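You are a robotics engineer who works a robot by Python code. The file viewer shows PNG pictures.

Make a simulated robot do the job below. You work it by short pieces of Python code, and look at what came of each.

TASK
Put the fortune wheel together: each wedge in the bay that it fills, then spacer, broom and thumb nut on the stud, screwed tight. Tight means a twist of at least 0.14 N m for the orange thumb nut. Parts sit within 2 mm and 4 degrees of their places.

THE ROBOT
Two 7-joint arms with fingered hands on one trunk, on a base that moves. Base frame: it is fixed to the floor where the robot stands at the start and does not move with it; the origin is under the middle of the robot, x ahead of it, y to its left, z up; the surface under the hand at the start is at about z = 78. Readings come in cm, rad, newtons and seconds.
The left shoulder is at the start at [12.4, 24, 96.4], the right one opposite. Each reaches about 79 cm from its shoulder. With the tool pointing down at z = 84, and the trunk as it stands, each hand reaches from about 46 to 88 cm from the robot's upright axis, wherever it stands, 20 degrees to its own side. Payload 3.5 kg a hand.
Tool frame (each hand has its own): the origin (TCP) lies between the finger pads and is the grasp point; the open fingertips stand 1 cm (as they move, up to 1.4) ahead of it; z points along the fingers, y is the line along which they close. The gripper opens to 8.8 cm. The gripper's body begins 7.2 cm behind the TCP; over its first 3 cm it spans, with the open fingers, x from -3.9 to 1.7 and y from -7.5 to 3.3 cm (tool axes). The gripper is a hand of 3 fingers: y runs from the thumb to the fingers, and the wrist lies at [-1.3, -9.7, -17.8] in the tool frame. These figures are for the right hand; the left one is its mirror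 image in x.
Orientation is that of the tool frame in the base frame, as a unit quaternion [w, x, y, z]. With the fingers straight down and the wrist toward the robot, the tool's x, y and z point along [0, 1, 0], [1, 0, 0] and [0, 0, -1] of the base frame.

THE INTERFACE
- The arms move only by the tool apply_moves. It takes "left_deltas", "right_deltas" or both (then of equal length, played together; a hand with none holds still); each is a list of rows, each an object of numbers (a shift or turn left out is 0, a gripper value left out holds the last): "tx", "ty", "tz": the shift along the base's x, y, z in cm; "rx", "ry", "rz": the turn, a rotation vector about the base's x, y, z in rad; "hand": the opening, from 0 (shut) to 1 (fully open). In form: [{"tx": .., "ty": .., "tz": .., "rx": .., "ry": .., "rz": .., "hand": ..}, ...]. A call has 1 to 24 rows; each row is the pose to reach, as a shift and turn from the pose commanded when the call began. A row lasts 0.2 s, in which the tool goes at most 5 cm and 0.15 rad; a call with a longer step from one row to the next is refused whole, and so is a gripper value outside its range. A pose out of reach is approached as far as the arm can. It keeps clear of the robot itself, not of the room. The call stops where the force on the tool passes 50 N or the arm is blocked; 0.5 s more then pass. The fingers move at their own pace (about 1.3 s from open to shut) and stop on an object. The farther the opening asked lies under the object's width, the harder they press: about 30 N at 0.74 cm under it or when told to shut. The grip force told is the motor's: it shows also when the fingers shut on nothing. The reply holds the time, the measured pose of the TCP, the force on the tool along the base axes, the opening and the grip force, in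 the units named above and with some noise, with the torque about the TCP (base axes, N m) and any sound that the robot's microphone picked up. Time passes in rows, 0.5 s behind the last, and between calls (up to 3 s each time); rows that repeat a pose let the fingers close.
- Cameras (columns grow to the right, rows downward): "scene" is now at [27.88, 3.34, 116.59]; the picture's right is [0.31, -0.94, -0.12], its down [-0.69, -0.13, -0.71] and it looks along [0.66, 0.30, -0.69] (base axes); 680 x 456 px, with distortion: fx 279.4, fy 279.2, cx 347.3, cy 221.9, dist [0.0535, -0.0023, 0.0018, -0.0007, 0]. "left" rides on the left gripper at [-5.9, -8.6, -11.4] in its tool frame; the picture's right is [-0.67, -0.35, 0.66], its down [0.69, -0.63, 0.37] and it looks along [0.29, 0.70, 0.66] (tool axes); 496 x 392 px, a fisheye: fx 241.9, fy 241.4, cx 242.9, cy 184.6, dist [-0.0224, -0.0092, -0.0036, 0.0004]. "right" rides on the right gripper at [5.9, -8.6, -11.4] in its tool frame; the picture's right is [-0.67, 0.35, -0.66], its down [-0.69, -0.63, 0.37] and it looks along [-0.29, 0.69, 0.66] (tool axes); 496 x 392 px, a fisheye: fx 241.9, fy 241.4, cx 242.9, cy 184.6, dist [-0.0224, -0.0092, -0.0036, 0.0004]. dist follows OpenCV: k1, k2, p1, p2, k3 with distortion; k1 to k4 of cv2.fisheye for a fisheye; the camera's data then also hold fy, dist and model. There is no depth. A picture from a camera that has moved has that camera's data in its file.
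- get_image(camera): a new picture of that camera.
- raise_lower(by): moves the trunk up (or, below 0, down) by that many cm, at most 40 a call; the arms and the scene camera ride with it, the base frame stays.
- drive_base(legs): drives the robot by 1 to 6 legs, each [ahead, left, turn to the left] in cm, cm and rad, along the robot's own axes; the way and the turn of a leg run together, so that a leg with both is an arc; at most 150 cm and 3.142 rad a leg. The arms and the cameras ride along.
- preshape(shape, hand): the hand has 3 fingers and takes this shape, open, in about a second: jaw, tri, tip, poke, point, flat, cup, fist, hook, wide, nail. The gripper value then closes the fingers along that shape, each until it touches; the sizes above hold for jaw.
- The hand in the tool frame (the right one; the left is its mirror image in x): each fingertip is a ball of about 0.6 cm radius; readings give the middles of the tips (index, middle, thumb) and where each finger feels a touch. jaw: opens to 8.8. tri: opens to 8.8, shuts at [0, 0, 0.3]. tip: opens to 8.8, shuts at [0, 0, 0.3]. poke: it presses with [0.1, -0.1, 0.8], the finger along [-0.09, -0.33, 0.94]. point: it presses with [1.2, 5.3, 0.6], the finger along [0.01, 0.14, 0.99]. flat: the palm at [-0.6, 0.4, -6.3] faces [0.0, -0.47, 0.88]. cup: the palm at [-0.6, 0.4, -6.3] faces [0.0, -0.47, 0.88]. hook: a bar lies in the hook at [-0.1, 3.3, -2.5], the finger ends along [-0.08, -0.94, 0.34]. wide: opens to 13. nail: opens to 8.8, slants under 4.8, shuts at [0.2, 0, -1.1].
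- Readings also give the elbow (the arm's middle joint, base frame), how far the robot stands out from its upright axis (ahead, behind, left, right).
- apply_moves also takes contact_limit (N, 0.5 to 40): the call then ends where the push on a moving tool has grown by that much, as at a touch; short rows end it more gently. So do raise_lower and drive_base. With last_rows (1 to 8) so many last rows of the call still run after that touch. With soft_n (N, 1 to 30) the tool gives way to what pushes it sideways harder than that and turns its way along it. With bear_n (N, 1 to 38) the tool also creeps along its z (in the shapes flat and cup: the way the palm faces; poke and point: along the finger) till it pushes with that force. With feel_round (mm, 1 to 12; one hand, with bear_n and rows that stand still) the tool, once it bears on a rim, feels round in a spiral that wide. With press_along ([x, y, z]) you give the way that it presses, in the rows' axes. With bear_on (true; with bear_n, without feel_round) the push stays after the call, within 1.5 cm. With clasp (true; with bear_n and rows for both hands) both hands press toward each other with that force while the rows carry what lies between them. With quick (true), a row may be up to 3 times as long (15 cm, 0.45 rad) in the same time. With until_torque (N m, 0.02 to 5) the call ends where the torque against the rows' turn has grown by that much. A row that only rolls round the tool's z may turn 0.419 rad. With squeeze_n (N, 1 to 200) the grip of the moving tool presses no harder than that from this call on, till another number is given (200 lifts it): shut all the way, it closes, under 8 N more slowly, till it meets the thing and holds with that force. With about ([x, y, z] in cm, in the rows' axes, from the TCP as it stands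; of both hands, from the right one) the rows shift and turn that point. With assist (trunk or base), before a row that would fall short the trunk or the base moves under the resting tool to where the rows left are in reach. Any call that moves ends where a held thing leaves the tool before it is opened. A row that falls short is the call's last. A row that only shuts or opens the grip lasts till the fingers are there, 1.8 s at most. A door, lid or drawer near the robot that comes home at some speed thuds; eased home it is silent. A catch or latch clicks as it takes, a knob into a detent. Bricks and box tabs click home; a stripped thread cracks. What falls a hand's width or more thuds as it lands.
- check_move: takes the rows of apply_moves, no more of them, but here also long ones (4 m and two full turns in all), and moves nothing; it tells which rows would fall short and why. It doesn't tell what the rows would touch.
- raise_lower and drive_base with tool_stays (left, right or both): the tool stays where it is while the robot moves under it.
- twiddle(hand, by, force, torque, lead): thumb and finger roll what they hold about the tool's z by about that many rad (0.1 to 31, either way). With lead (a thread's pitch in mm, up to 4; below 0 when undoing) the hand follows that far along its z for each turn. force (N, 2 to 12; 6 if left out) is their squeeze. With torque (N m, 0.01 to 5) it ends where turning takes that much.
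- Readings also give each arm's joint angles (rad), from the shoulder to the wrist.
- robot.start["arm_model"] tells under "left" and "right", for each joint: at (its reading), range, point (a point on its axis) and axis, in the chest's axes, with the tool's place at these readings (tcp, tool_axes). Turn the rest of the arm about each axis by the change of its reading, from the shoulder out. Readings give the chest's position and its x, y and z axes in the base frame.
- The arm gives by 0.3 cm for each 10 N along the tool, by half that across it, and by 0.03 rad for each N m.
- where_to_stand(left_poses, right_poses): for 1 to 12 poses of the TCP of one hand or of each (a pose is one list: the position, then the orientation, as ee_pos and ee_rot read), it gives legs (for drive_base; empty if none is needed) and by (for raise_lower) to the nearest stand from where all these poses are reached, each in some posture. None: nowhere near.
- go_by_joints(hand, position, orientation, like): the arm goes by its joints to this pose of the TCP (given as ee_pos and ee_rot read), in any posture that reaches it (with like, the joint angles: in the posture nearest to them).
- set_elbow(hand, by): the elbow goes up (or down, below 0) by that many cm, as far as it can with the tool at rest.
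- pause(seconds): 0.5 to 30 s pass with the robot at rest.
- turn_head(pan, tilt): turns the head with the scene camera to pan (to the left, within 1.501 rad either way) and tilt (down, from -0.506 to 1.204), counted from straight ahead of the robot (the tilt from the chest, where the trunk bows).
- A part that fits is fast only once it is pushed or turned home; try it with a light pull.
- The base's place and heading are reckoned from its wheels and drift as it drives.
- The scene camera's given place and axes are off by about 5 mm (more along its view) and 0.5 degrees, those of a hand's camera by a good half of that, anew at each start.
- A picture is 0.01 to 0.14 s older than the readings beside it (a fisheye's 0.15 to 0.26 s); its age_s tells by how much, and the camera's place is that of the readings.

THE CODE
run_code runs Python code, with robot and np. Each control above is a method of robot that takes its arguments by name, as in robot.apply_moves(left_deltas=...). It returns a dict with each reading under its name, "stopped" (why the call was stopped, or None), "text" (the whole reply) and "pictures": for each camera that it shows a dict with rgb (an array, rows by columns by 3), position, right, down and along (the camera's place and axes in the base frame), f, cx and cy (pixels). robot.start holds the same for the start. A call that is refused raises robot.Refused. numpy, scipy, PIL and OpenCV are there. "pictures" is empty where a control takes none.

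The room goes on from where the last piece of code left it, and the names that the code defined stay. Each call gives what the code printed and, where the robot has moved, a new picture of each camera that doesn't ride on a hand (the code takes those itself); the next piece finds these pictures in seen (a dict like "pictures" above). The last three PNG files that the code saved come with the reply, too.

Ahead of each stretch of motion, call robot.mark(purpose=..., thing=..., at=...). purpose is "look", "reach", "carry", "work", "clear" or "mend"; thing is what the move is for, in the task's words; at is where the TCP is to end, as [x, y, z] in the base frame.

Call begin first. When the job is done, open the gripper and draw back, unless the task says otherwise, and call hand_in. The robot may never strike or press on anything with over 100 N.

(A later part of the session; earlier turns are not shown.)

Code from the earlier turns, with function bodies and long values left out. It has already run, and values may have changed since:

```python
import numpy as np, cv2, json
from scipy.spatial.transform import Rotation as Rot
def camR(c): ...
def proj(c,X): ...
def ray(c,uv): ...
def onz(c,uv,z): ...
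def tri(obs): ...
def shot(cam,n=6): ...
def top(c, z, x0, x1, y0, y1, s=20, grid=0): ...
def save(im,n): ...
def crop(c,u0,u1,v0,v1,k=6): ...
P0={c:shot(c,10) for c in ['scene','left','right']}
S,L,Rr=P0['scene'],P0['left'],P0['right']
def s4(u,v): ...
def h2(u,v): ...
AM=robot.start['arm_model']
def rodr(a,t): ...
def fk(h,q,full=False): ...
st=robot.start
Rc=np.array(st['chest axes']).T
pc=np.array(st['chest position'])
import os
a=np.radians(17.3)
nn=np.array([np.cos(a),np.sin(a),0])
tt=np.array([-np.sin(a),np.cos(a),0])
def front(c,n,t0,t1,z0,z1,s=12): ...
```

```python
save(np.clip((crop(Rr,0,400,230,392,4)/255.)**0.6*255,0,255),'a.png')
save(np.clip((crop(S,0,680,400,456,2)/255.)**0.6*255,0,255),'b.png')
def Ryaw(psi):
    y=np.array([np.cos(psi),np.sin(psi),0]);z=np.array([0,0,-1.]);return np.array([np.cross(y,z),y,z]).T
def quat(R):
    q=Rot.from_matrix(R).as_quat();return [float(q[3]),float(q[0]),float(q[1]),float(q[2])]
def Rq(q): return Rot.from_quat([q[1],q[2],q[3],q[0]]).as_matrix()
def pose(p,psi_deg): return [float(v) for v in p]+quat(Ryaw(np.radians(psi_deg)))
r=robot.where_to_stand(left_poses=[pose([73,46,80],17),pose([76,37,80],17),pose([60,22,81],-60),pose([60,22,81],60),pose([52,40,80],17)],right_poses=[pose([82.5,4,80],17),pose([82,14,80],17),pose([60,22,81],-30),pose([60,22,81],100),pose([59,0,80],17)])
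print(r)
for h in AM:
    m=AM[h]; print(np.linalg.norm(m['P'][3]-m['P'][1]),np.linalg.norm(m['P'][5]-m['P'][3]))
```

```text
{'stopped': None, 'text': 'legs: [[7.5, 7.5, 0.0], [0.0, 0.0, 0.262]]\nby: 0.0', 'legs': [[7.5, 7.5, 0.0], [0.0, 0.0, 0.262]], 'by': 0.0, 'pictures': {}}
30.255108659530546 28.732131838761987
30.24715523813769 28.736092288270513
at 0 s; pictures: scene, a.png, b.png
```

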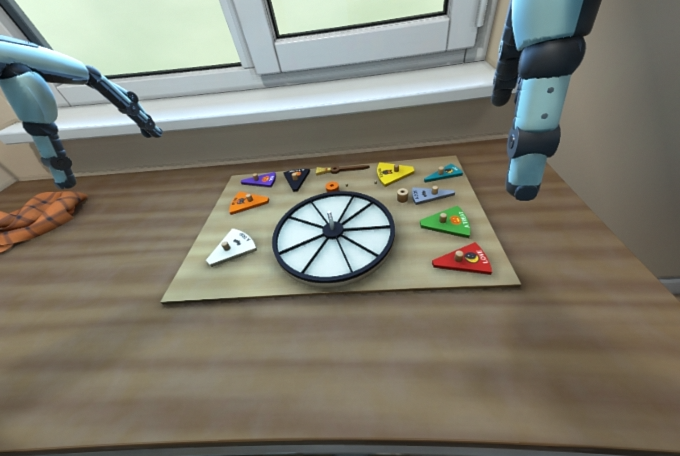

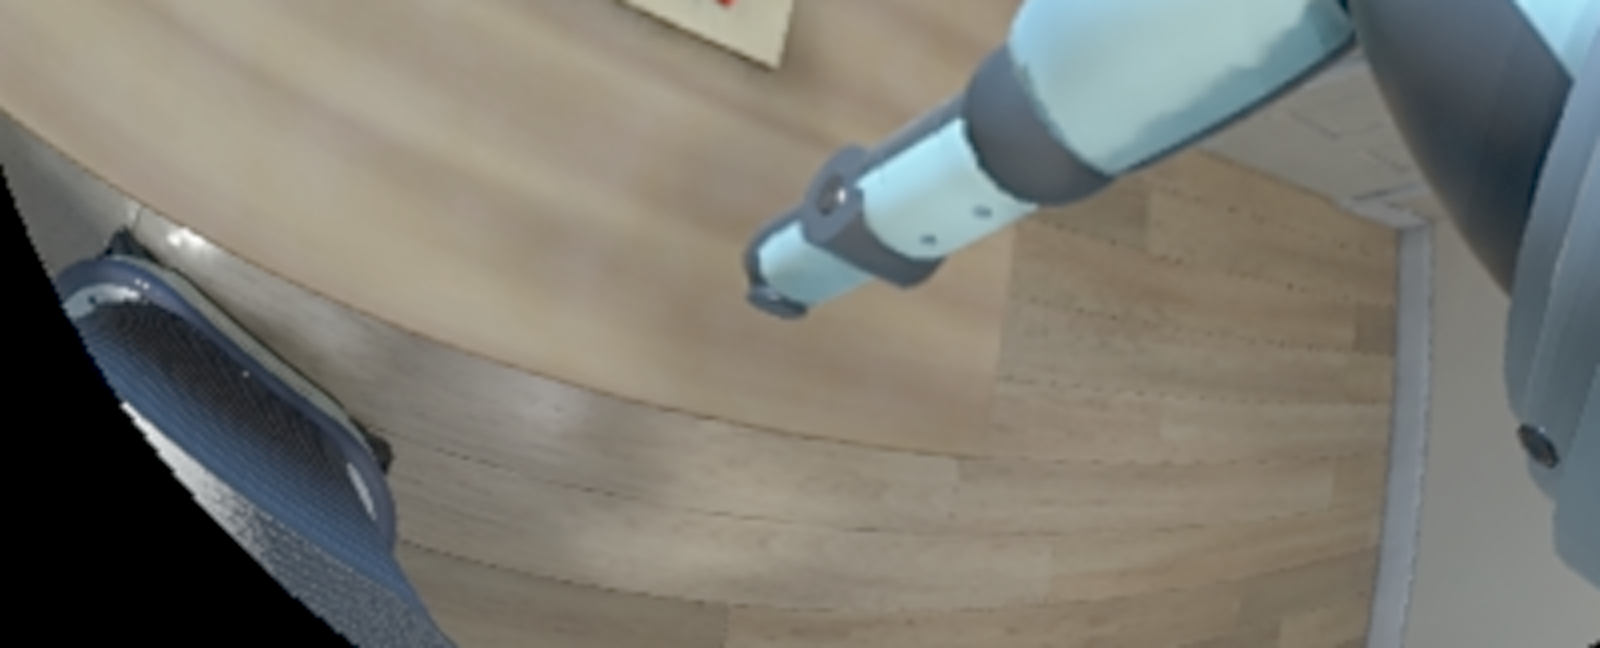

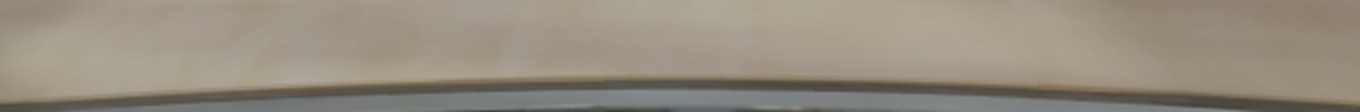

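```python
robot.mark(purpose="look",thing="room between the base and the table",at=[44.9,0.2,108.3])
r=robot.turn_head(pan=0.3,tilt=1.0)
print(r['text'])
S1=shot('scene',8)
save(np.clip((crop(S1,0,680,0,456,2)/255.)**0.6*255,0,255),'a.png')
print({k:v for k,v in S1.items() if k!='rgb'})
```

```text
t: 1.4
left_ee_pos: [45.34, 36.58, 103.85]
left_ee_rot: [0.0, 0.707, 0.708, -0.002]
left_wrist_force: [-0.7, -0.1, 0.4]
left_wrist_torque: [0.0, 0.0, 0.01]
left_grip_width: 8.77
left_grasp_force: 0.0
left_shape: jaw
left_fingertips: [[-0.44, 4.85, 0.3], [0.95, 4.97, 0.29], [-0.02, -4.98, 0.09]]
left_joint angles: [0.304, 1.812, 0.881, 1.988, 2.414, -2.039, 1.333]
left_elbow: [17.58, 52.66, 105.18]
right_ee_pos: [44.84, 0.19, 108.31]
right_ee_rot: [0.0, 0.708, 0.706, 0.0]
right_wrist_force: [-0.7, 0.0, 0.4]
right_wrist_torque: [0.04, 0.02, -0.03]
right_grip_width: 8.75
right_grasp_force: 0.1
right_shape: jaw
right_fingertips: [[0.51, 4.92, 0.19], [-0.93, 5.02, 0.3], [-0.01, -5.05, 0.17]]
right_joint angles: [2.964, 0.908, -1.674, 1.84, -1.752, 1.738, -2.197]
right_elbow: [28.79, -29.45, 125.18]
trunk travel left (down, up): [-7.5, 38.0]
robot x, y, heading: [-0.22, 0.08, -0.004]
stands out: [51.7, 24.4, 59.5, 34.8]
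chest position: [8.47, 0.11, 97.82]
chest axes: [[0.9284, -0.0005, -0.3717], [0.0, 1.0, -0.0014], [0.3717, 0.0013, 0.9284]]
head pan, tilt: [0.298, 1.0]
{'position': array([ 23.95,   2.26, 112.68]), 'right': array([ 0.2733, -0.9558, -0.1081]), 'down': array([-0.9473, -0.248 , -0.2028]), 'along': array([ 0.1671,  0.1579, -0.9732]), 'f': 279.4, 'cx': 347.3, 'cy': 221.9, 'fy': 279.2, 'dist': array([ 0.0535, -0.0023,  0.0018, -0.0007,  0.    ]), 'model': 'radial', 'age_s': 0.04, 'same': False}
at 1 s; pictures: scene, a.png
```

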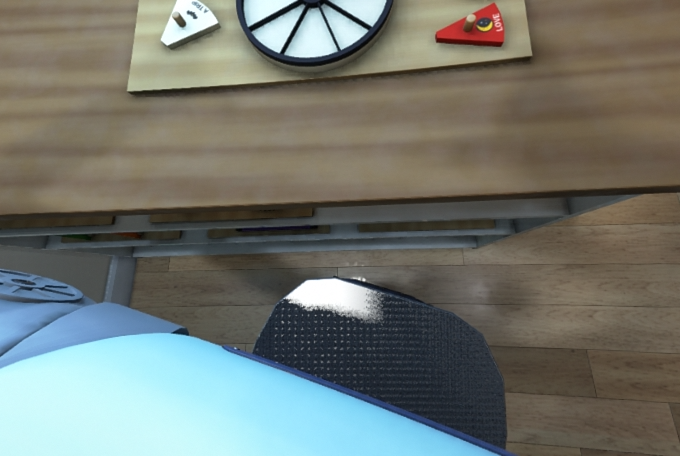

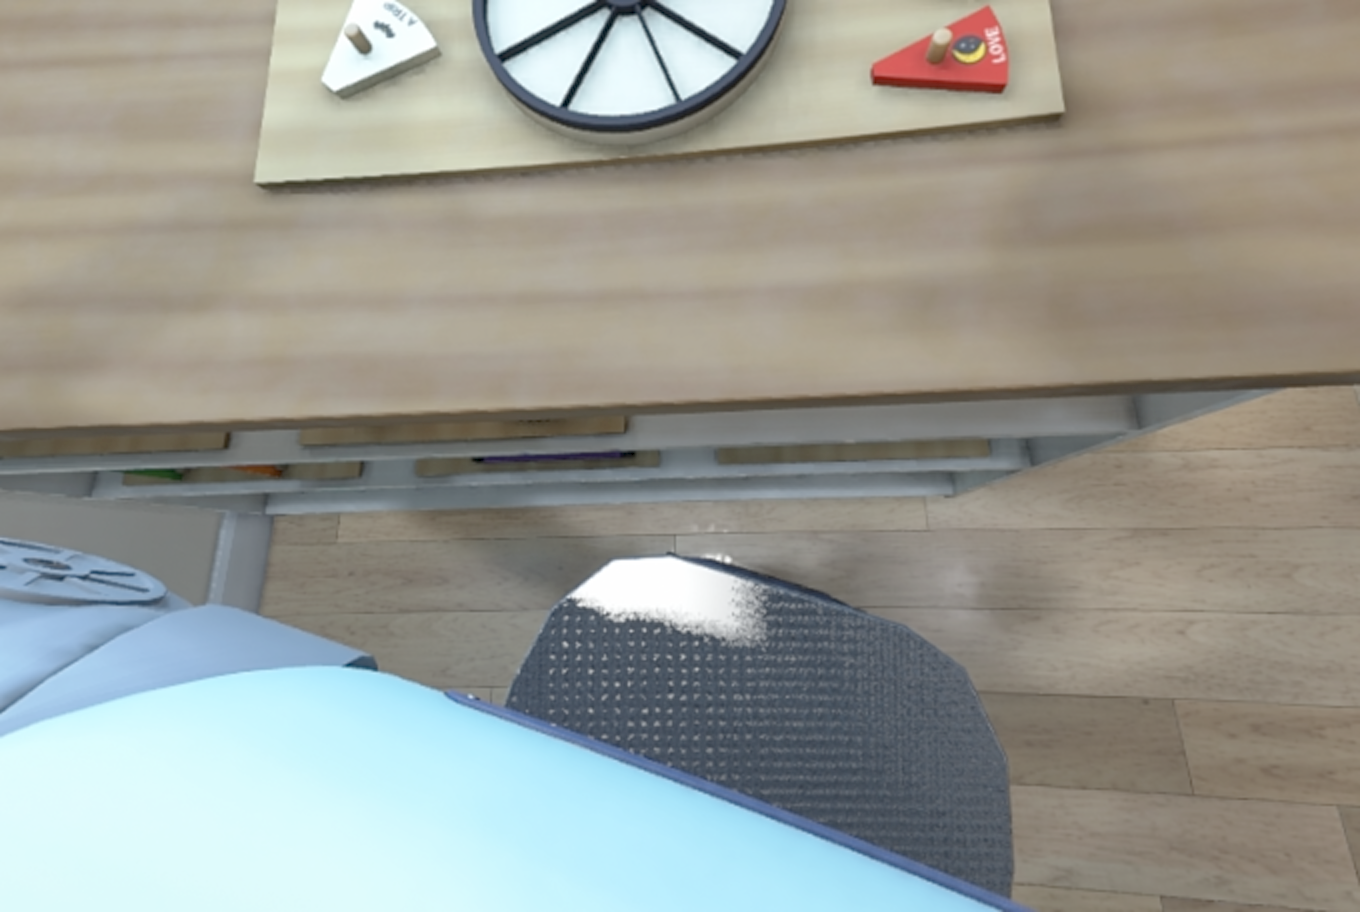

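```python
def nt(X): return np.round([X@nn,X@tt,X[2]],1)
print('floor line',[nt(onz(S1,uv,0)) for uv in [(140,257),(300,253),(470,247)]])
print('table edge',[nt(onz(S1,uv,77.6)) for uv in [(10,215),(340,202),(660,187)]])
for uv in [(335,277),(306,280),(440,308),(480,333),(503,380),(280,302)]:
    print(uv,[nt(onz(S1,uv,z)) for z in (5,25,50,75)],[np.round(onz(S1,uv,z)[:2],1) for z in (5,25,50,75)])
save(np.clip((crop(S1,200,540,190,380,4)/255.)**0.6*255,0,255),'a.png')
Rb=shot('right',4)
save(np.clip((crop(Rr,0,160,250,392,8)/255.)**0.6*255,0,255),'b.png')
```

```text
floor line [array([36.4, 95.8,  0. ]), array([35.3, 26.6,  0. ]), array([ 35.4, -40.5,   0. ])]
table edge [array([34.2, 45.8, 77.6]), array([33.7, -0.4, 77.6]), array([ 33.4, -36.6,  77.6])]
(335, 277) [array([25.2, 11.4,  5. ]), array([24.9,  8.4, 25. ]), array([24.5,  4.6, 50. ]), array([24.1,  0.8, 75. ])] [array([20.6, 18.4]), array([21.2, 15.4]), array([22. , 11.6]), array([22.8,  7.9])]
(306, 280) [array([24.3, 22.7,  5. ]), array([24.2, 17.5, 25. ]), array([24. , 11.1, 50. ]), array([23.8,  4.7, 75. ])] [array([16.5, 28.9]), array([17.9, 23.9]), array([19.6, 17.8]), array([21.3, 11.6])]
(440, 308) [array([ 13.6, -26.2,   5. ]), array([ 15.4, -22.3,  25. ]), array([ 17.7, -17.3,  50. ]), array([ 20.1, -12.4,  75. ])] [array([ 20.8, -21. ]), array([ 21.4, -16.7]), array([ 22.1, -11.3]), array([22.8, -5.9])]
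(480, 333) [array([  5.4, -38.6,   5. ]), array([  8.8, -32.4,  25. ]), array([ 13. , -24.5,  50. ]), array([ 17.2, -16.7,  75. ])] [array([ 16.7, -35.2]), array([ 18. , -28.3]), array([ 19.7, -19.6]), array([ 21.4, -10.9])]
(503, 380) [array([ -8.7, -43.7,   5. ]), array([ -2.7, -36.5,  25. ]), array([  4.8, -27.5,  50. ]), array([ 12.3, -18.5,  75. ])] [array([  4.7, -44.3]), array([  8.3, -35.7]), array([ 12.8, -24.9]), array([ 17.2, -14. ])]
(280, 302) [array([16.5, 32.6,  5. ]), array([17.8, 25.7, 25. ]), array([19.4, 16.9, 50. ]), array([21.1,  8.2, 75. ])] [array([ 6. , 36.1]), array([ 9.4, 29.8]), array([13.5, 21.9]), array([17.7, 14.1])]
at 1 s; pictures: a.png, b.png
```

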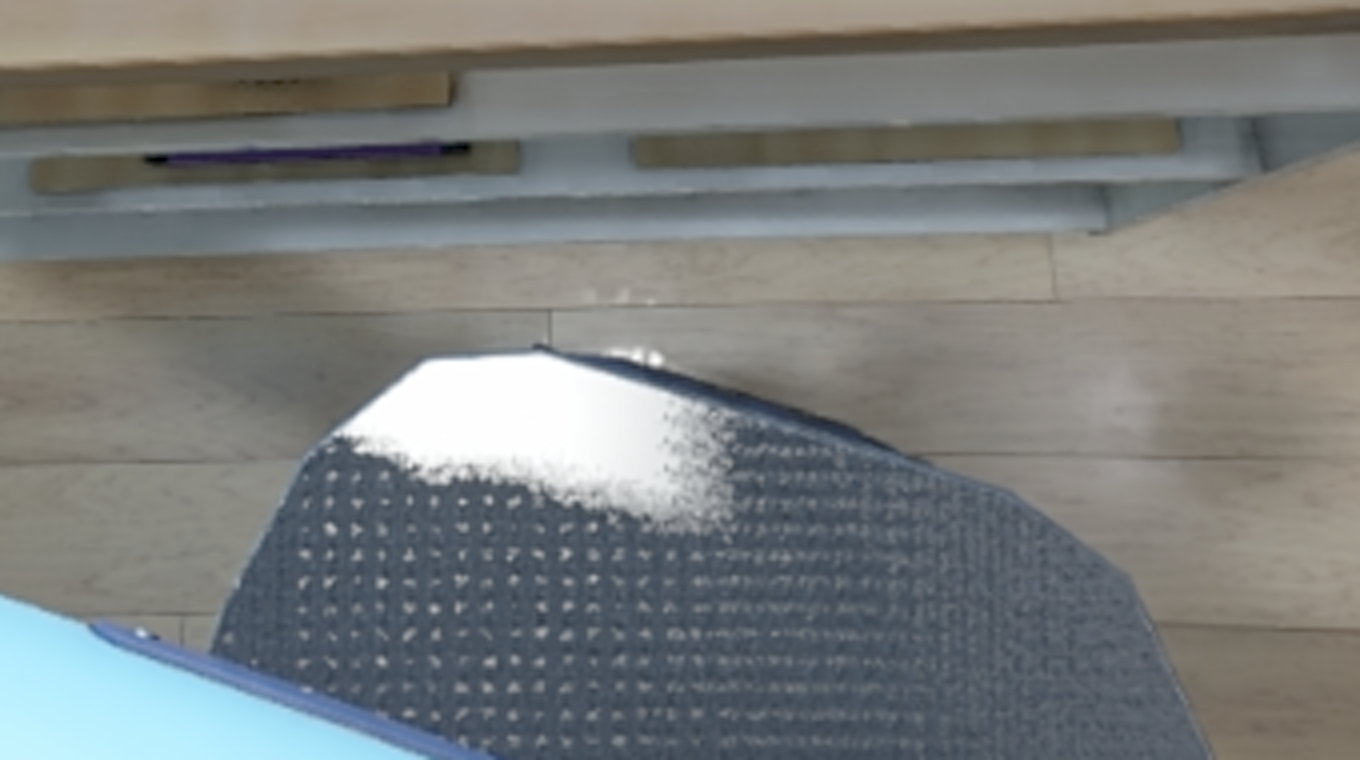

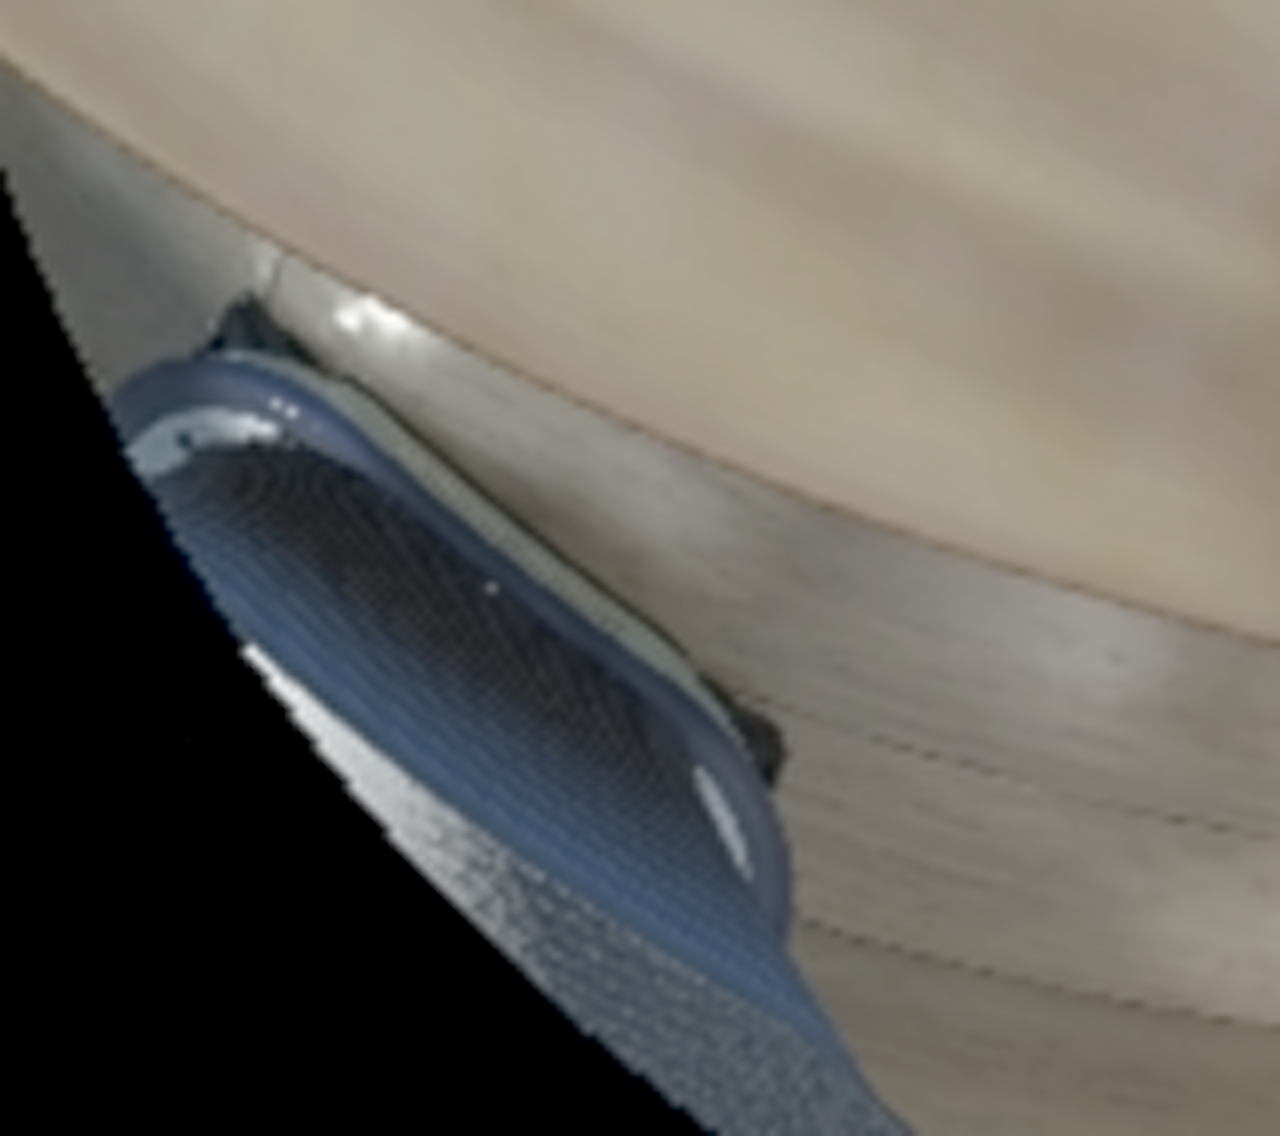

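```python
def ik(h,p,R,q0,iters=60,elb=None,margin=0.05):
    m=AM[h];q=np.array(q0,float);lo=m['lim'][:,0]+margin;hi=m['lim'][:,1]-margin
    for it in range(iters):
        pp,RR,ax,pt=fk(h,q,True)
        e=np.r_[p-pp,15*Rot.from_matrix(R@RR.T).as_rotvec()]
        if np.linalg.norm(e)<0.02: break
        J=np.vstack([np.cross(ax,pp-pt).T,15*ax.T])
        W=np.ones(7)
        for k in range(3):
            Jw=J*W
            dq=Jw.T@np.linalg.solve(Jw@Jw.T+0.5*np.eye(6),e)
            bad=((q+dq<lo)&(dq<0)|(q+dq>hi)&(dq>0))&(W>0)&((q<lo+1e-6)|(q>hi-1e-6))
            if not bad.any(): break
            W[bad]=0
        s=min(1,0.4/np.abs(dq).max()); q=np.clip(q+s*dq,lo,hi)
    return q,np.linalg.norm(e)
def toch(p,R,Rc_=None,pc_=None):
    Rc_=Rc if Rc_ is None else Rc_; pc_=pc if pc_ is None else pc_
    return Rc_.T@(np.array(p,float)-pc_),Rc_.T@R
def track(h,q,p0,ps0,p1,ps1,n=12):
    for s in np.linspace(0,1,n+1)[1:]:
        q,e=ik(h,*toch(np.array(p0)*(1-s)+np.array(p1)*s,Ryaw(np.radians(ps0*(1-s)+ps1*s))),q)
    return q,e
start={'left':[45.4,36.5,103.8],'right':[44.9,0.2,108.3]}
items={'red':(47,-19.9),'green':(55.6,-19.3),'lblue':(64,-19.5),'teal':(71,-22.3),'yellow':(73.8,-12.9),'black':(74,10.7),'purple':(74.5,20.7),'orange':(67,20),'white':(52.8,20.4),'broom':(76.4,1.5),'nut':(69,1.8),'spacer':(64.4,-13.3),'hub':(55.2,0.7),'far':(61,0.7),'near':(49,0.7),'L':(55,6.7),'R':(55,-5.3)}
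for nme,xy in items.items():
    out=nme
    for h in AM:
        p=[xy[0],xy[1],81]
        ps0=np.degrees(np.arctan2(xy[1]-(24 if h=='left' else -24),xy[0]-12.4))
        q,e=track(h,AM[h]['q0'],start[h],0,p,ps0)
        if e>0.05: out+='  %s: -- '%h; continue
        rg=[]
        for sg in (-1,1):
            qq=q.copy();ps=ps0
            while abs(ps-ps0)<270:
                q2,e=ik(h,*toch(p,Ryaw(np.radians(ps+sg*5))),qq)
                if e>0.05: break
                qq=q2;ps+=sg*5
            rg.append(round(ps))
        out+='  %s: %s'%(h,rg)
    print(out)
```

```text
red  left: --   right: -- 
green  left: --   right: [-264, 41]
lblue  left: --   right: [-160, 30]
teal  left: --   right: [-103, 17]
yellow  left: --   right: [-75, 20]
black  left: --   right: -- 
purple  left: --   right: -- 
orange  left: --   right: -- 
white  left: [-95, 30]  right: [-47, 63]
broom  left: --   right: [-18, 22]
nut  left: --   right: [-60, 40]
spacer  left: --   right: [-138, 37]
hub  left: --   right: [-240, 60]
far  left: --   right: [-108, 52]
near  left: --   right: [-236, 69]
L  left: --   right: [-119, 61]
R  left: --   right: [-246, 54]
at 1 s; pictures: none, as the robot has not moved
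```

```python
import time
def row(d,rz=0,hand=None):
    o={'tx':float(d[0]),'ty':float(d[1]),'tz':float(d[2]),'rz':float(rz)}
    if hand is not None:o['hand']=float(hand)
    return o
t0=time.time()
for h,nme in [('left','white'),('left','purple'),('left','hub'),('left','broom'),('right','red'),('right','hub'),('right','teal')]:
    p=np.array(list(items[nme])+[81]);d=p-np.array(start[h])
    r=robot.check_move(**{h+'_deltas':[row(d,0)]})
    print(h,nme,r['text'])
print(r.keys(),time.time()-t0)
```

```text
left white every row is in reach
left fingertips at the last pose, as now bent (base frame): [[57.5, 19.8, 81.1], [57.6, 21.2, 81.0], [47.6, 20.3, 81.2]]
left purple every row is in reach
left fingertips at the last pose, as now bent (base frame): [[79.2, 20.1, 81.1], [79.3, 21.5, 81.0], [69.3, 20.6, 81.2]]
left hub every row is in reach
left fingertips at the last pose, as now bent (base frame): [[59.9, 0.1, 81.1], [60.0, 1.5, 81.0], [50.0, 0.6, 81.2]]
left broom every row is in reach
left fingertips at the last pose, as now bent (base frame): [[81.1, 0.9, 81.1], [81.2, 2.3, 81.0], [71.2, 1.4, 81.2]]
right red every row is in reach
right fingertips at the last pose, as now bent (base frame): [[51.8, -19.6, 80.9], [51.9, -21.0, 80.8], [41.9, -20.1, 81.0]]
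right hub every row is in reach
right fingertips at the last pose, as now bent (base frame): [[60.0, 1.0, 80.9], [60.1, -0.4, 80.8], [50.1, 0.5, 81.0]]
right teal every row is in reach
right fingertips at the last pose, as now bent (base frame): [[75.8, -22.0, 80.9], [75.9, -23.4, 80.8], [65.9, -22.5, 81.0]]
dict_keys(['stopped', 'text', 'every row is in reach', 'right fingertips at the last pose, as now bent (base frame)', 'pictures']) 1.5448055267333984
at 1 s; pictures: scene
```

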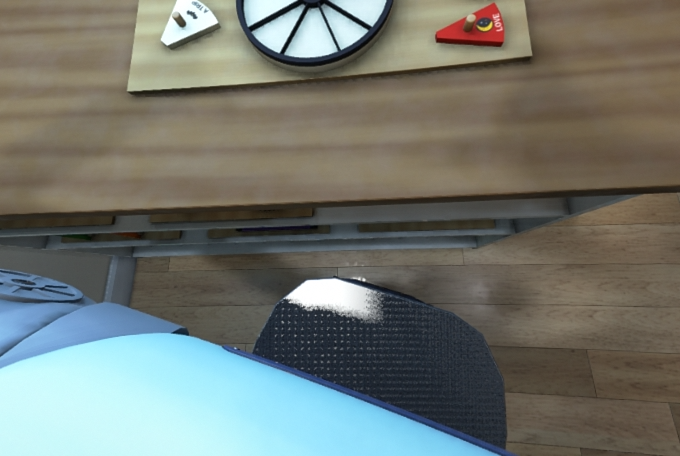

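```python
r=robot.check_move(left_deltas=[row(np.array([55.2,.7,81])-start['left'],0)]+[row(np.array([55.2,.7,81])-start['left'],np.radians(a_)) for a_ in range(10,231,10)])
print(r['text']); print(r.keys())
r=robot.check_move(left_deltas=[row(np.array([55.2,.7,81])-start['left'],0)]+[row(np.array([55.2,.7,81])-start['left'],-np.radians(a_)) for a_ in range(10,231,10)])
print(r['text'])
```

```text
left hand would fall short: row 8, 9, 10, 11, 12, 13, 14, 15, 16, 17, 18, 19, 20, 21, 22, 23, 24 (row 8: the arm would meet the other arm; short by 0.0 cm and 0.192 rad; another posture of the arm reaches the last pose; with assist the robot looks for a place from which the rows are in reach)
left fingertips at the last pose, as now bent (base frame): [[51.5, -2.9, 81.1], [52.5, -3.8, 81.0], [58.2, 4.4, 81.2]]
dict_keys(['stopped', 'text', 'left hand would fall short', 'left fingertips at the last pose, as now bent (base frame)', 'pictures'])
left hand would fall short: row 18, 19, 20, 21, 22, 23, 24 (row 18: joint 5 at its end (1 is at the shoulder); short by 0.2 cm and 0.209 rad; another posture of the arm reaches the last pose; with assist the robot looks for a place from which the rows are in reach)
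left fingertips at the last pose, as now bent (base frame): [[52.2, 4.6, 81.1], [51.1, 3.8, 81.0], [58.2, -3.3, 81.2]]
at 1 s; pictures: scene
```

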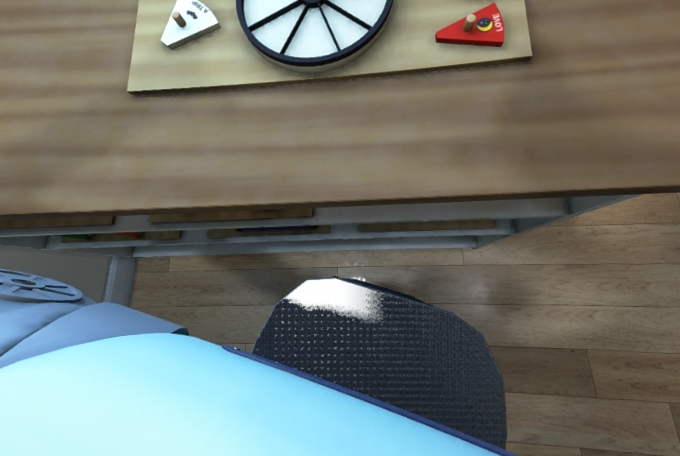

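```python
import re
def scan(h,xy,z=81,ps0=0):
    d=np.array([xy[0],xy[1],z])-start[h];out=[]
    for sg in (-1,1):
        r=robot.check_move(**{h+'_deltas':[row(d,np.radians(ps0+sg*a_)) for a_ in range(0,231,10)]})
        t=r.get(h+' hand would fall short')
        if t is None: out.append((ps0+sg*230,'')); continue
        t=str(t); k=int(re.search(r'row (\d+)',t).group(1)); why=re.search(r'\(row \d+: ([^;]*);',t)
        out.append((ps0+sg*10*(k-2) if k>1 else None,why.group(1)[:32] if why else t))
    return out
for nme in ['white','orange','purple','black','broom','nut','far','near','L','R']:
    print('left',nme,scan('left',items[nme]))
for nme in ['red','green','lblue','teal','yellow','spacer','broom','nut','hub','far','near','L','R']:
    print('right',nme,scan('right',items[nme]))
```

```text
left white [(-130, 'joint 5 at its end (1 is at the '), (80, 'joint 3, 7 at its end (1 is at t')]
left orange [(-130, 'joint 6 at its end (1 is at the '), (120, "the arm would meet the robot's b")]
left purple [(-70, 'the arm is stretched'), (80, 'the arm is stretched')]
left black [(-80, 'the arm is stretched'), (70, 'the arm is stretched')]
left broom [(-60, 'the arm is stretched'), (30, 'the arm is stretched')]
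left nut [(-100, 'the arm is stretched'), (70, 'the arm is stretched')]
left far [(-160, 'joint 6 at its end (1 is at the '), (60, 'the arm would meet the other arm')]
left near [(-160, 'joint 5 at its end (1 is at the '), (40, 'the arm would meet the other arm')]
left L [(-150, 'joint 5 at its end (1 is at the '), (70, 'the arm would meet the other arm')]
left R [(-160, 'joint 5 at its end (1 is at the '), (50, 'the arm would meet the other arm')]
right red [(None, 'joint 3, 4 at its end (1 is at t'), (40, 'joint 7 at its end (1 is at the ')]
right green [(-230, ''), (40, 'joint 7 at its end (1 is at the ')]
right lblue [(-170, 'joint 3, 6 at its end (1 is at t'), (30, 'joint 7 at its end (1 is at the ')]
right teal [(-110, 'the arm is stretched'), (20, 'joint 7 at its end (1 is at the ')]
right yellow [(-80, 'the arm is stretched'), (20, 'joint 7 at its end (1 is at the ')]
right spacer [(-140, 'joint 3, 6 at its end (1 is at t'), (40, 'joint 7 at its end (1 is at the ')]
right broom [(-20, 'the arm is stretched'), (20, 'joint 7 at its end (1 is at the ')]
right nut [(-60, "the arm would meet the robot's b"), (40, 'joint 7 at its end (1 is at the ')]
right hub [(-230, ''), (60, 'joint 7 at its end (1 is at the ')]
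right far [(-100, "the arm would meet the robot's b"), (50, 'joint 7 at its end (1 is at the ')]
right near [(-230, ''), (70, 'joint 7 at its end (1 is at the ')]
right L [(-80, "the arm would meet the robot's b"), (60, 'joint 7 at its end (1 is at the ')]
right R [(-230, ''), (60, 'joint 7 at its end (1 is at the ')]
at 1 s; pictures: scene
```

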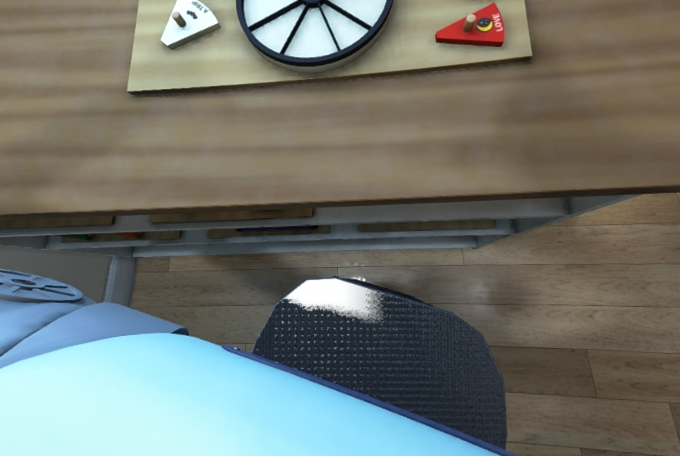

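```python
for uv in [(31,287),(98,343),(31,331),(45,347),(60,363),(56,380),(30,305)]:
    v=ray(Rr,uv); t=(22-Rr['position'][0])/v[0]; print(uv,np.round(Rr['position']+t*v,1))
print(tri([(S1,(335,276.5)),(Rr,(31,287))]))
```

```text
(31, 287) [22.  18.1  9.8]
(98, 343) [ 22.  -17.7  13.1]
(31, 331) [22.   7.2 70.2]
(45, 347) [22.   3.6 72.9]
(60, 363) [22.   0.3 75.9]
(56, 380) [22.   1.  85.9]
(30, 305) [22.  11.6 46.3]
(array([20.8582389 , 18.88733585,  2.23170589]), [[0.0, -0.4], [-0.1, 0.3]])
at 1 s; pictures: none, as the robot has not moved
```

```python
robot.mark(purpose="reach",thing="stand square before the fortune wheel",at=[49.8,17.5,108.3])
r=robot.drive_base(legs=[[7.45,3.0,0.302]])
print(r['text'])
S2=shot('scene',6)
print('table edge',[nt(onz(S2,uv,77.6)) for uv in [(340,250)]])
```

```text
t: 3.2
left_ee_pos: [38.79, 52.96, 103.86]
left_ee_rot: [0.001, 0.587, 0.81, -0.003]
left_wrist_force: [-0.2, -0.3, -0.2]
left_wrist_torque: [-0.05, 0.01, -0.01]
left_grip_width: 8.77
left_grasp_force: 0.0
left_shape: jaw
left_fingertips: [[-0.44, 4.85, 0.3], [0.95, 4.97, 0.29], [-0.02, -4.98, 0.09]]
left_joint angles: [0.304, 1.812, 0.88, 1.988, 2.412, -2.035, 1.333]
left_elbow: [7.32, 59.67, 105.0]
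right_ee_pos: [49.59, 18.39, 108.24]
right_ee_rot: [0.0, 0.588, 0.809, -0.001]
right_wrist_force: [-0.3, -0.2, 0.7]
right_wrist_torque: [-0.02, 0.01, 0.02]
right_grip_width: 8.76
right_grasp_force: 0.1
right_shape: jaw
right_fingertips: [[0.51, 4.92, 0.19], [-0.93, 5.02, 0.3], [-0.01, -5.05, 0.17]]
right_joint angles: [2.964, 0.908, -1.674, 1.84, -1.754, 1.738, -2.197]
right_elbow: [43.14, -14.84, 124.99]
trunk travel left (down, up): [-7.5, 38.0]
robot x, y, heading: [6.71, 4.14, 0.312]
stands out: [51.8, 25.7, 59.5, 34.8]
chest position: [14.81, 6.98, 97.84]
chest axes: [[0.8829, 0.2858, -0.3725], [-0.3087, 0.9512, -0.0019], [0.3538, 0.1167, 0.928]]
head pan, tilt: [0.298, 1.0]
table edge [array([33.9, 10.2, 77.6])]
at 3 s; pictures: scene
```

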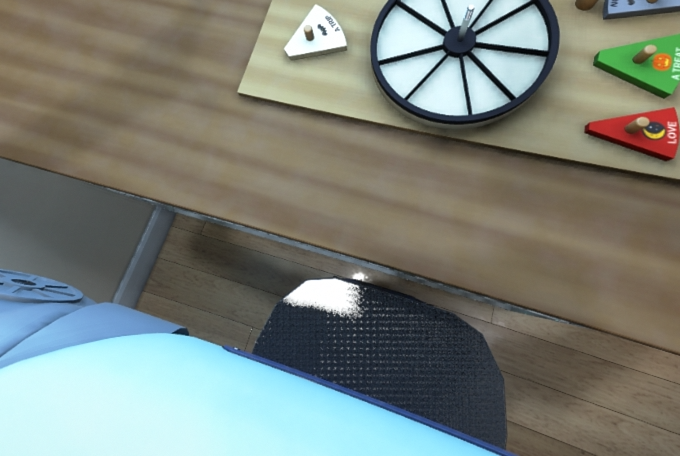

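```python
robot.mark(purpose="look",thing="fortune wheel and wedges",at=[49.6,18.4,108.2])
r=robot.turn_head(pan=0.0,tilt=0.62)
st1=r
print(r['text'])
P1={c:shot(c,12) for c in ['scene','left','right']}
save(crop(P1['left'],0,496,0,392,2),'l.png');save(crop(P1['right'],0,496,0,392,2),'r.png')
for k in P1: print({kk:v for kk,v in P1[k].items() if kk!='rgb'})
```

```text
t: 4.4
left_ee_pos: [38.53, 52.94, 103.85]
left_ee_rot: [0.001, 0.588, 0.809, -0.002]
left_wrist_force: [0.7, 0.4, -0.3]
left_wrist_torque: [0.0, 0.01, -0.01]
left_grip_width: 8.77
left_grasp_force: 0.2
left_shape: jaw
left_fingertips: [[-0.44, 4.85, 0.3], [0.95, 4.97, 0.29], [-0.02, -4.98, 0.09]]
left_joint angles: [0.304, 1.812, 0.88, 1.988, 2.412, -2.035, 1.333]
left_elbow: [7.12, 59.65, 104.89]
right_ee_pos: [49.35, 18.1, 108.26]
right_ee_rot: [0.0, 0.588, 0.808, 0.001]
right_wrist_force: [-0.6, -0.3, 0.0]
right_wrist_torque: [-0.03, -0.01, -0.01]
right_grip_width: 8.76
right_grasp_force: 0.0
right_shape: jaw
right_fingertips: [[0.51, 4.92, 0.19], [-0.93, 5.02, 0.3], [-0.01, -5.05, 0.17]]
right_joint angles: [2.964, 0.908, -1.674, 1.841, -1.754, 1.738, -2.197]
right_elbow: [43.64, -14.58, 125.3]
trunk travel left (down, up): [-7.5, 38.0]
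robot x, y, heading: [6.7, 4.12, 0.312]
stands out: [51.8, 25.7, 59.5, 34.9]
chest position: [14.75, 6.92, 97.78]
chest axes: [[0.8833, 0.2858, -0.3717], [-0.3084, 0.9512, -0.0014], [0.3532, 0.1158, 0.9284]]
head pan, tilt: [0.002, 0.62]
{'position': array([ 32.53,  12.73, 114.75]), 'right': array([ 3.097e-01, -9.508e-01,  8.000e-04]), 'down': array([-0.8001, -0.2611, -0.5401]), 'along': array([ 0.5137,  0.1666, -0.8416]), 'f': 279.4, 'cx': 347.3, 'cy': 221.9, 'fy': 279.2, 'dist': array([ 0.0535, -0.0023,  0.0018, -0.0007,  0.    ]), 'model': 'radial', 'age_s': 0.018, 'same': False}
{'position': array([ 32.33,  44.75, 115.28]), 'right': array([-0.1255, -0.7462, -0.6538]), 'down': array([-0.8113,  0.4564, -0.3652]), 'along': array([ 0.5709,  0.4846, -0.6627]), 'f': 241.9, 'cx': 242.9, 'cy': 184.6, 'fy': 241.4, 'dist': array([-0.0224, -0.0092, -0.0036,  0.0004]), 'model': 'fisheye', 'age_s': 0.225, 'same': False}
{'position': array([ 39.52,  21.05, 119.62]), 'right': array([ 0.5379, -0.5303,  0.6553]), 'down': array([-0.3886, -0.8458, -0.3657]), 'along': array([ 0.7481, -0.058 , -0.661 ]), 'f': 241.9, 'cx': 242.9, 'cy': 184.6, 'fy': 241.4, 'dist': array([-0.0224, -0.0092, -0.0036,  0.0004]), 'model': 'fisheye', 'age_s': 0.231, 'same': False}
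at 4 s; pictures: scene, l.png, r.png
```

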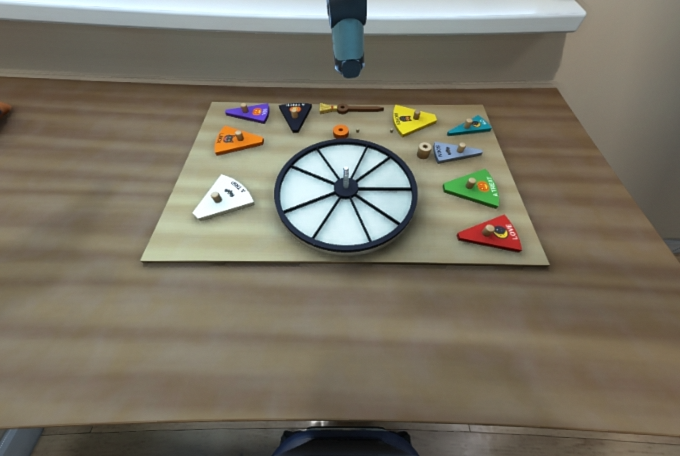

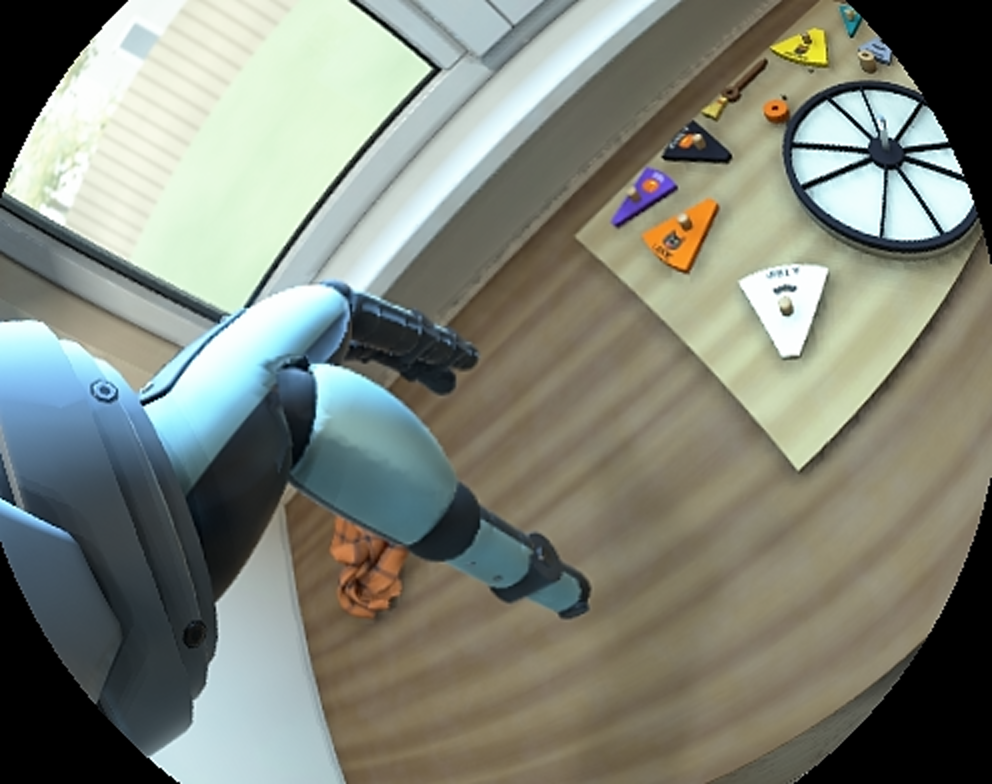

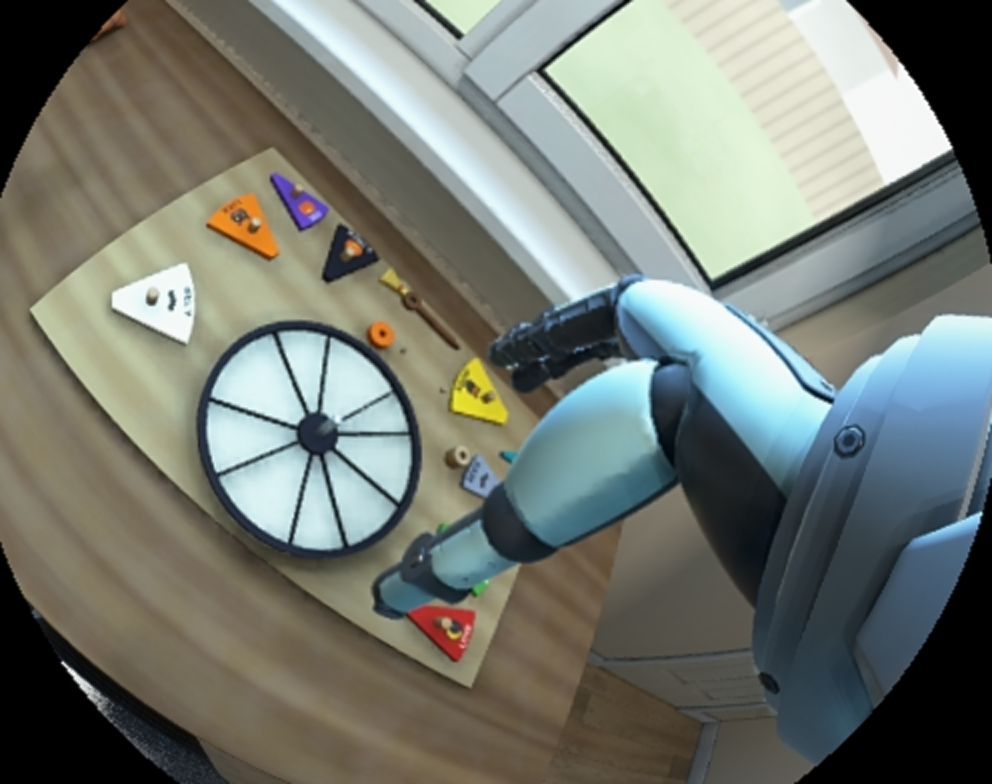

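```python
lib=r'''
from scipy.ndimage import map_coordinates, gaussian_filter1d
def camfix(c,e):
    c2=dict(c); R=camR(c); u,s_,vt=np.linalg.svd(R); R=u@vt
    c2['position']=c['position']+R.T@e[:3]
    R=Rot.from_rotvec(e[3:6]).as_matrix().T@R
    c2['right'],c2['down'],c2['along']=R; return c2
def cam2d(c,e,ctr=np.array([60.,21,0])):
    c2=dict(c); Q=Rot.from_rotvec([0,0,e[2]]).as_matrix()
    c2['position']=Q@(c['position']-ctr)+ctr+np.array([e[0],e[1],0])
    for k in ('right','down','along'): c2[k]=Q@c[k]
    return c2
def wedge2d(al,G,ns=22,na=14):
    # local frame: origin at knob, x outward. returns pts, outward normals, edge id
    Ro,ri,g,rk=G['Ro'],G['ri'],G['g'],G['rk']
    P=[];N=[];I=[]
    s=np.linspace(2.7,9.9,ns)
    for k,sg in enumerate((1,-1)):
        d=np.array([np.cos(al),sg*np.sin(al)]);n=np.array([-np.sin(al),sg*np.cos(al)])
        P.append(s[:,None]*d-g*n);N.append(np.tile(n,(ns,1)));I+=[k]*ns
    a=np.linspace(-1,1,na)*(al-0.06)
    n=np.c_[np.cos(a),np.sin(a)];P.append(Ro*n);N.append(n);I+=[2]*na
    w=max(ri*np.tan(al)-g/np.cos(al)-0.3,0.03)
    P.append(np.c_[[ri]*3,[-w,0,w]]);N.append(np.tile([-1.,0],(3,1)));I+=[3]*3
    return np.vstack(P)-[rk,0],np.vstack(N),np.array(I)
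def Rz(a): return np.array([[np.cos(a),-np.sin(a),0],[np.sin(a),np.cos(a),0],[0,0,1.]])
def circ(n): 
    a=np.arange(n)*2*np.pi/n; return np.c_[np.cos(a),np.sin(a),np.zeros(n)]
EZ=np.array([0,0,1.])
def wedge_local(al,G):
    # origin: knob foot on the top face. kinds: 0 top edge,1 bottom edge,2 knob top rim,3 knob foot, 4 knob mid silhouette
    p,n,I=wedge2d(al,G);m=len(p);p=np.c_[p,np.zeros(m)];n=np.c_[n,np.zeros(m)]
    c=circ(16)
    X=np.vstack([p,p-EZ*G['th'],c*G['kr']+EZ*G['kh'],c*G['kr']]);N=np.vstack([n,n,c,c])
    K=np.r_[np.zeros(m),np.ones(m),np.full(16,2),np.full(16,3)].astype(int)
    return X,N,K,np.r_[I,I,np.full(32,9)]
def wheel_model(W,ribs):
    X=[];N=[];H=[]
    c=circ(90);X+=[c*W['Rin'],c*W['Rout']];N+=[-c,c];H+=[np.full(90,0),np.full(90,1)]
    c=circ(36);X.append(c*W['rh']);N.append(c);H.append(np.full(36,2))
    s=np.linspace(3,9.4,12)
    for a in ribs:
        d=np.array([np.cos(a),np.sin(a),0]);n=np.array([-np.sin(a),np.cos(a),0])
        for sg in (1,-1): X.append(s[:,None]*d+sg*W['w']/2*n);N.append(np.tile(sg*n,(12,1)));H.append(np.full(12,3))
    return np.vstack(X)+[W['x'],W['y'],0],np.vstack(N),np.concatenate(H)
def imnormal(c,X,N,T=None):
    T=np.cross(EZ,N) if T is None else T
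    uv=proj(c,X);t=proj(c,X+0.02*T)-uv;t/=np.linalg.norm(t,axis=1)[:,None]+1e-12
    n=np.c_[-t[:,1],t[:,0]];o=proj(c,X+0.02*N)-uv
    n*=np.sign((n*o).sum(1))[:,None];return uv,n,t
def findedge(c,uv,n,t,w,pol=0,thr=6):
    s=np.arange(-w-2,w+2.01,0.25);pr=0
    if 'spl' not in c:
        from scipy.ndimage import spline_filter
        c['spl']=[spline_filter(np.asarray(c['rgb'][...,k],float),3) for k in range(3)]
    for o in (-0.8,0,0.8):
        Q=uv[:,None,:]+s[None,:,None]*n[:,None,:]+o*t[:,None,:]
        pr=pr+np.stack([map_coordinates(c['spl'][k],[Q[...,1],Q[...,0]],order=3,prefilter=False,mode='nearest') for k in range(3)],-1)/3
    g=gaussian_filter1d(pr,1.6,axis=1,order=1)*4
    if np.ndim(pol)==0 and pol==0: m=np.sqrt((g**2*[0.3,0.5,0.2]).sum(-1))
    elif np.ndim(pol)==0: m=pol*(g*[0.3,0.5,0.2]).sum(-1)
    else: m=(g*np.asarray(pol)[...,None,:]).sum(-1) if np.ndim(pol)==2 else g@np.asarray(pol)
    pk=np.zeros_like(m,bool);pk[:,1:-1]=(m[:,1:-1]>=m[:,:-2])&(m[:,1:-1]>m[:,2:])
    sc=np.where(pk&(np.abs(s)<=w)[None],m*np.exp(-0.5*(s/(0.6*w))**2)[None],-1)
    j=np.clip(sc.argmax(1),1,len(s)-2);i=np.arange(len(uv))
    a,b,d=m[i,j-1],m[i,j],m[i,j+1];off=s[j]+0.25*np.clip(0.5*(a-d)/(a-2*b+d-1e-9),-1,1)
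    ok=(sc[i,j]>0)&(b>thr)
    H,Wd=c['rgb'].shape[:2];ok&=(uv[:,0]>4)&(uv[:,0]<Wd-5)&(uv[:,1]>4)&(uv[:,1]<H-5)
    if c['model']=='fisheye': ok&=np.hypot(uv[:,0]-248,uv[:,1]-196)<243
    return uv+off[:,None]*n,ok,b
def overlay(c,pts,box=None,k=4):
    allp=np.vstack([p for p,col in pts if len(p)]);H,Wd=c['rgb'].shape[:2]
    if box is None: box=(max(0,int(allp[:,0].min())-8),min(Wd,int(allp[:,0].max())+8),max(0,int(allp[:,1].min())-8),min(H,int(allp[:,1].max())+8))
    im=np.ascontiguousarray(crop(c,*box,k))
    for p,col in pts:
        for u,v in p:
            if np.isfinite(u+v) and abs(u)<2000 and abs(v)<2000: cv2.circle(im,(int(((u-box[0]+.5)*k-.5)*16),int(((v-box[2]+.5)*k-.5)*16)),20,col,-1,cv2.LINE_AA,4)
    return im
'''
exec(lib)
for k in ['scene','left','right']: save(top(P1[k],78.7,40,90,-10,55,20,5),'t_%s.png'%k)
print([robot.get_image(camera='right')['pictures']['right']['position'] for i in range(3)])
```

```text
[array([ 39.52,  21.05, 119.62]), array([ 39.52,  21.05, 119.62]), array([ 39.52,  21.05, 119.62])]
at 4 s; pictures: t_scene.png, t_left.png, t_right.png
```

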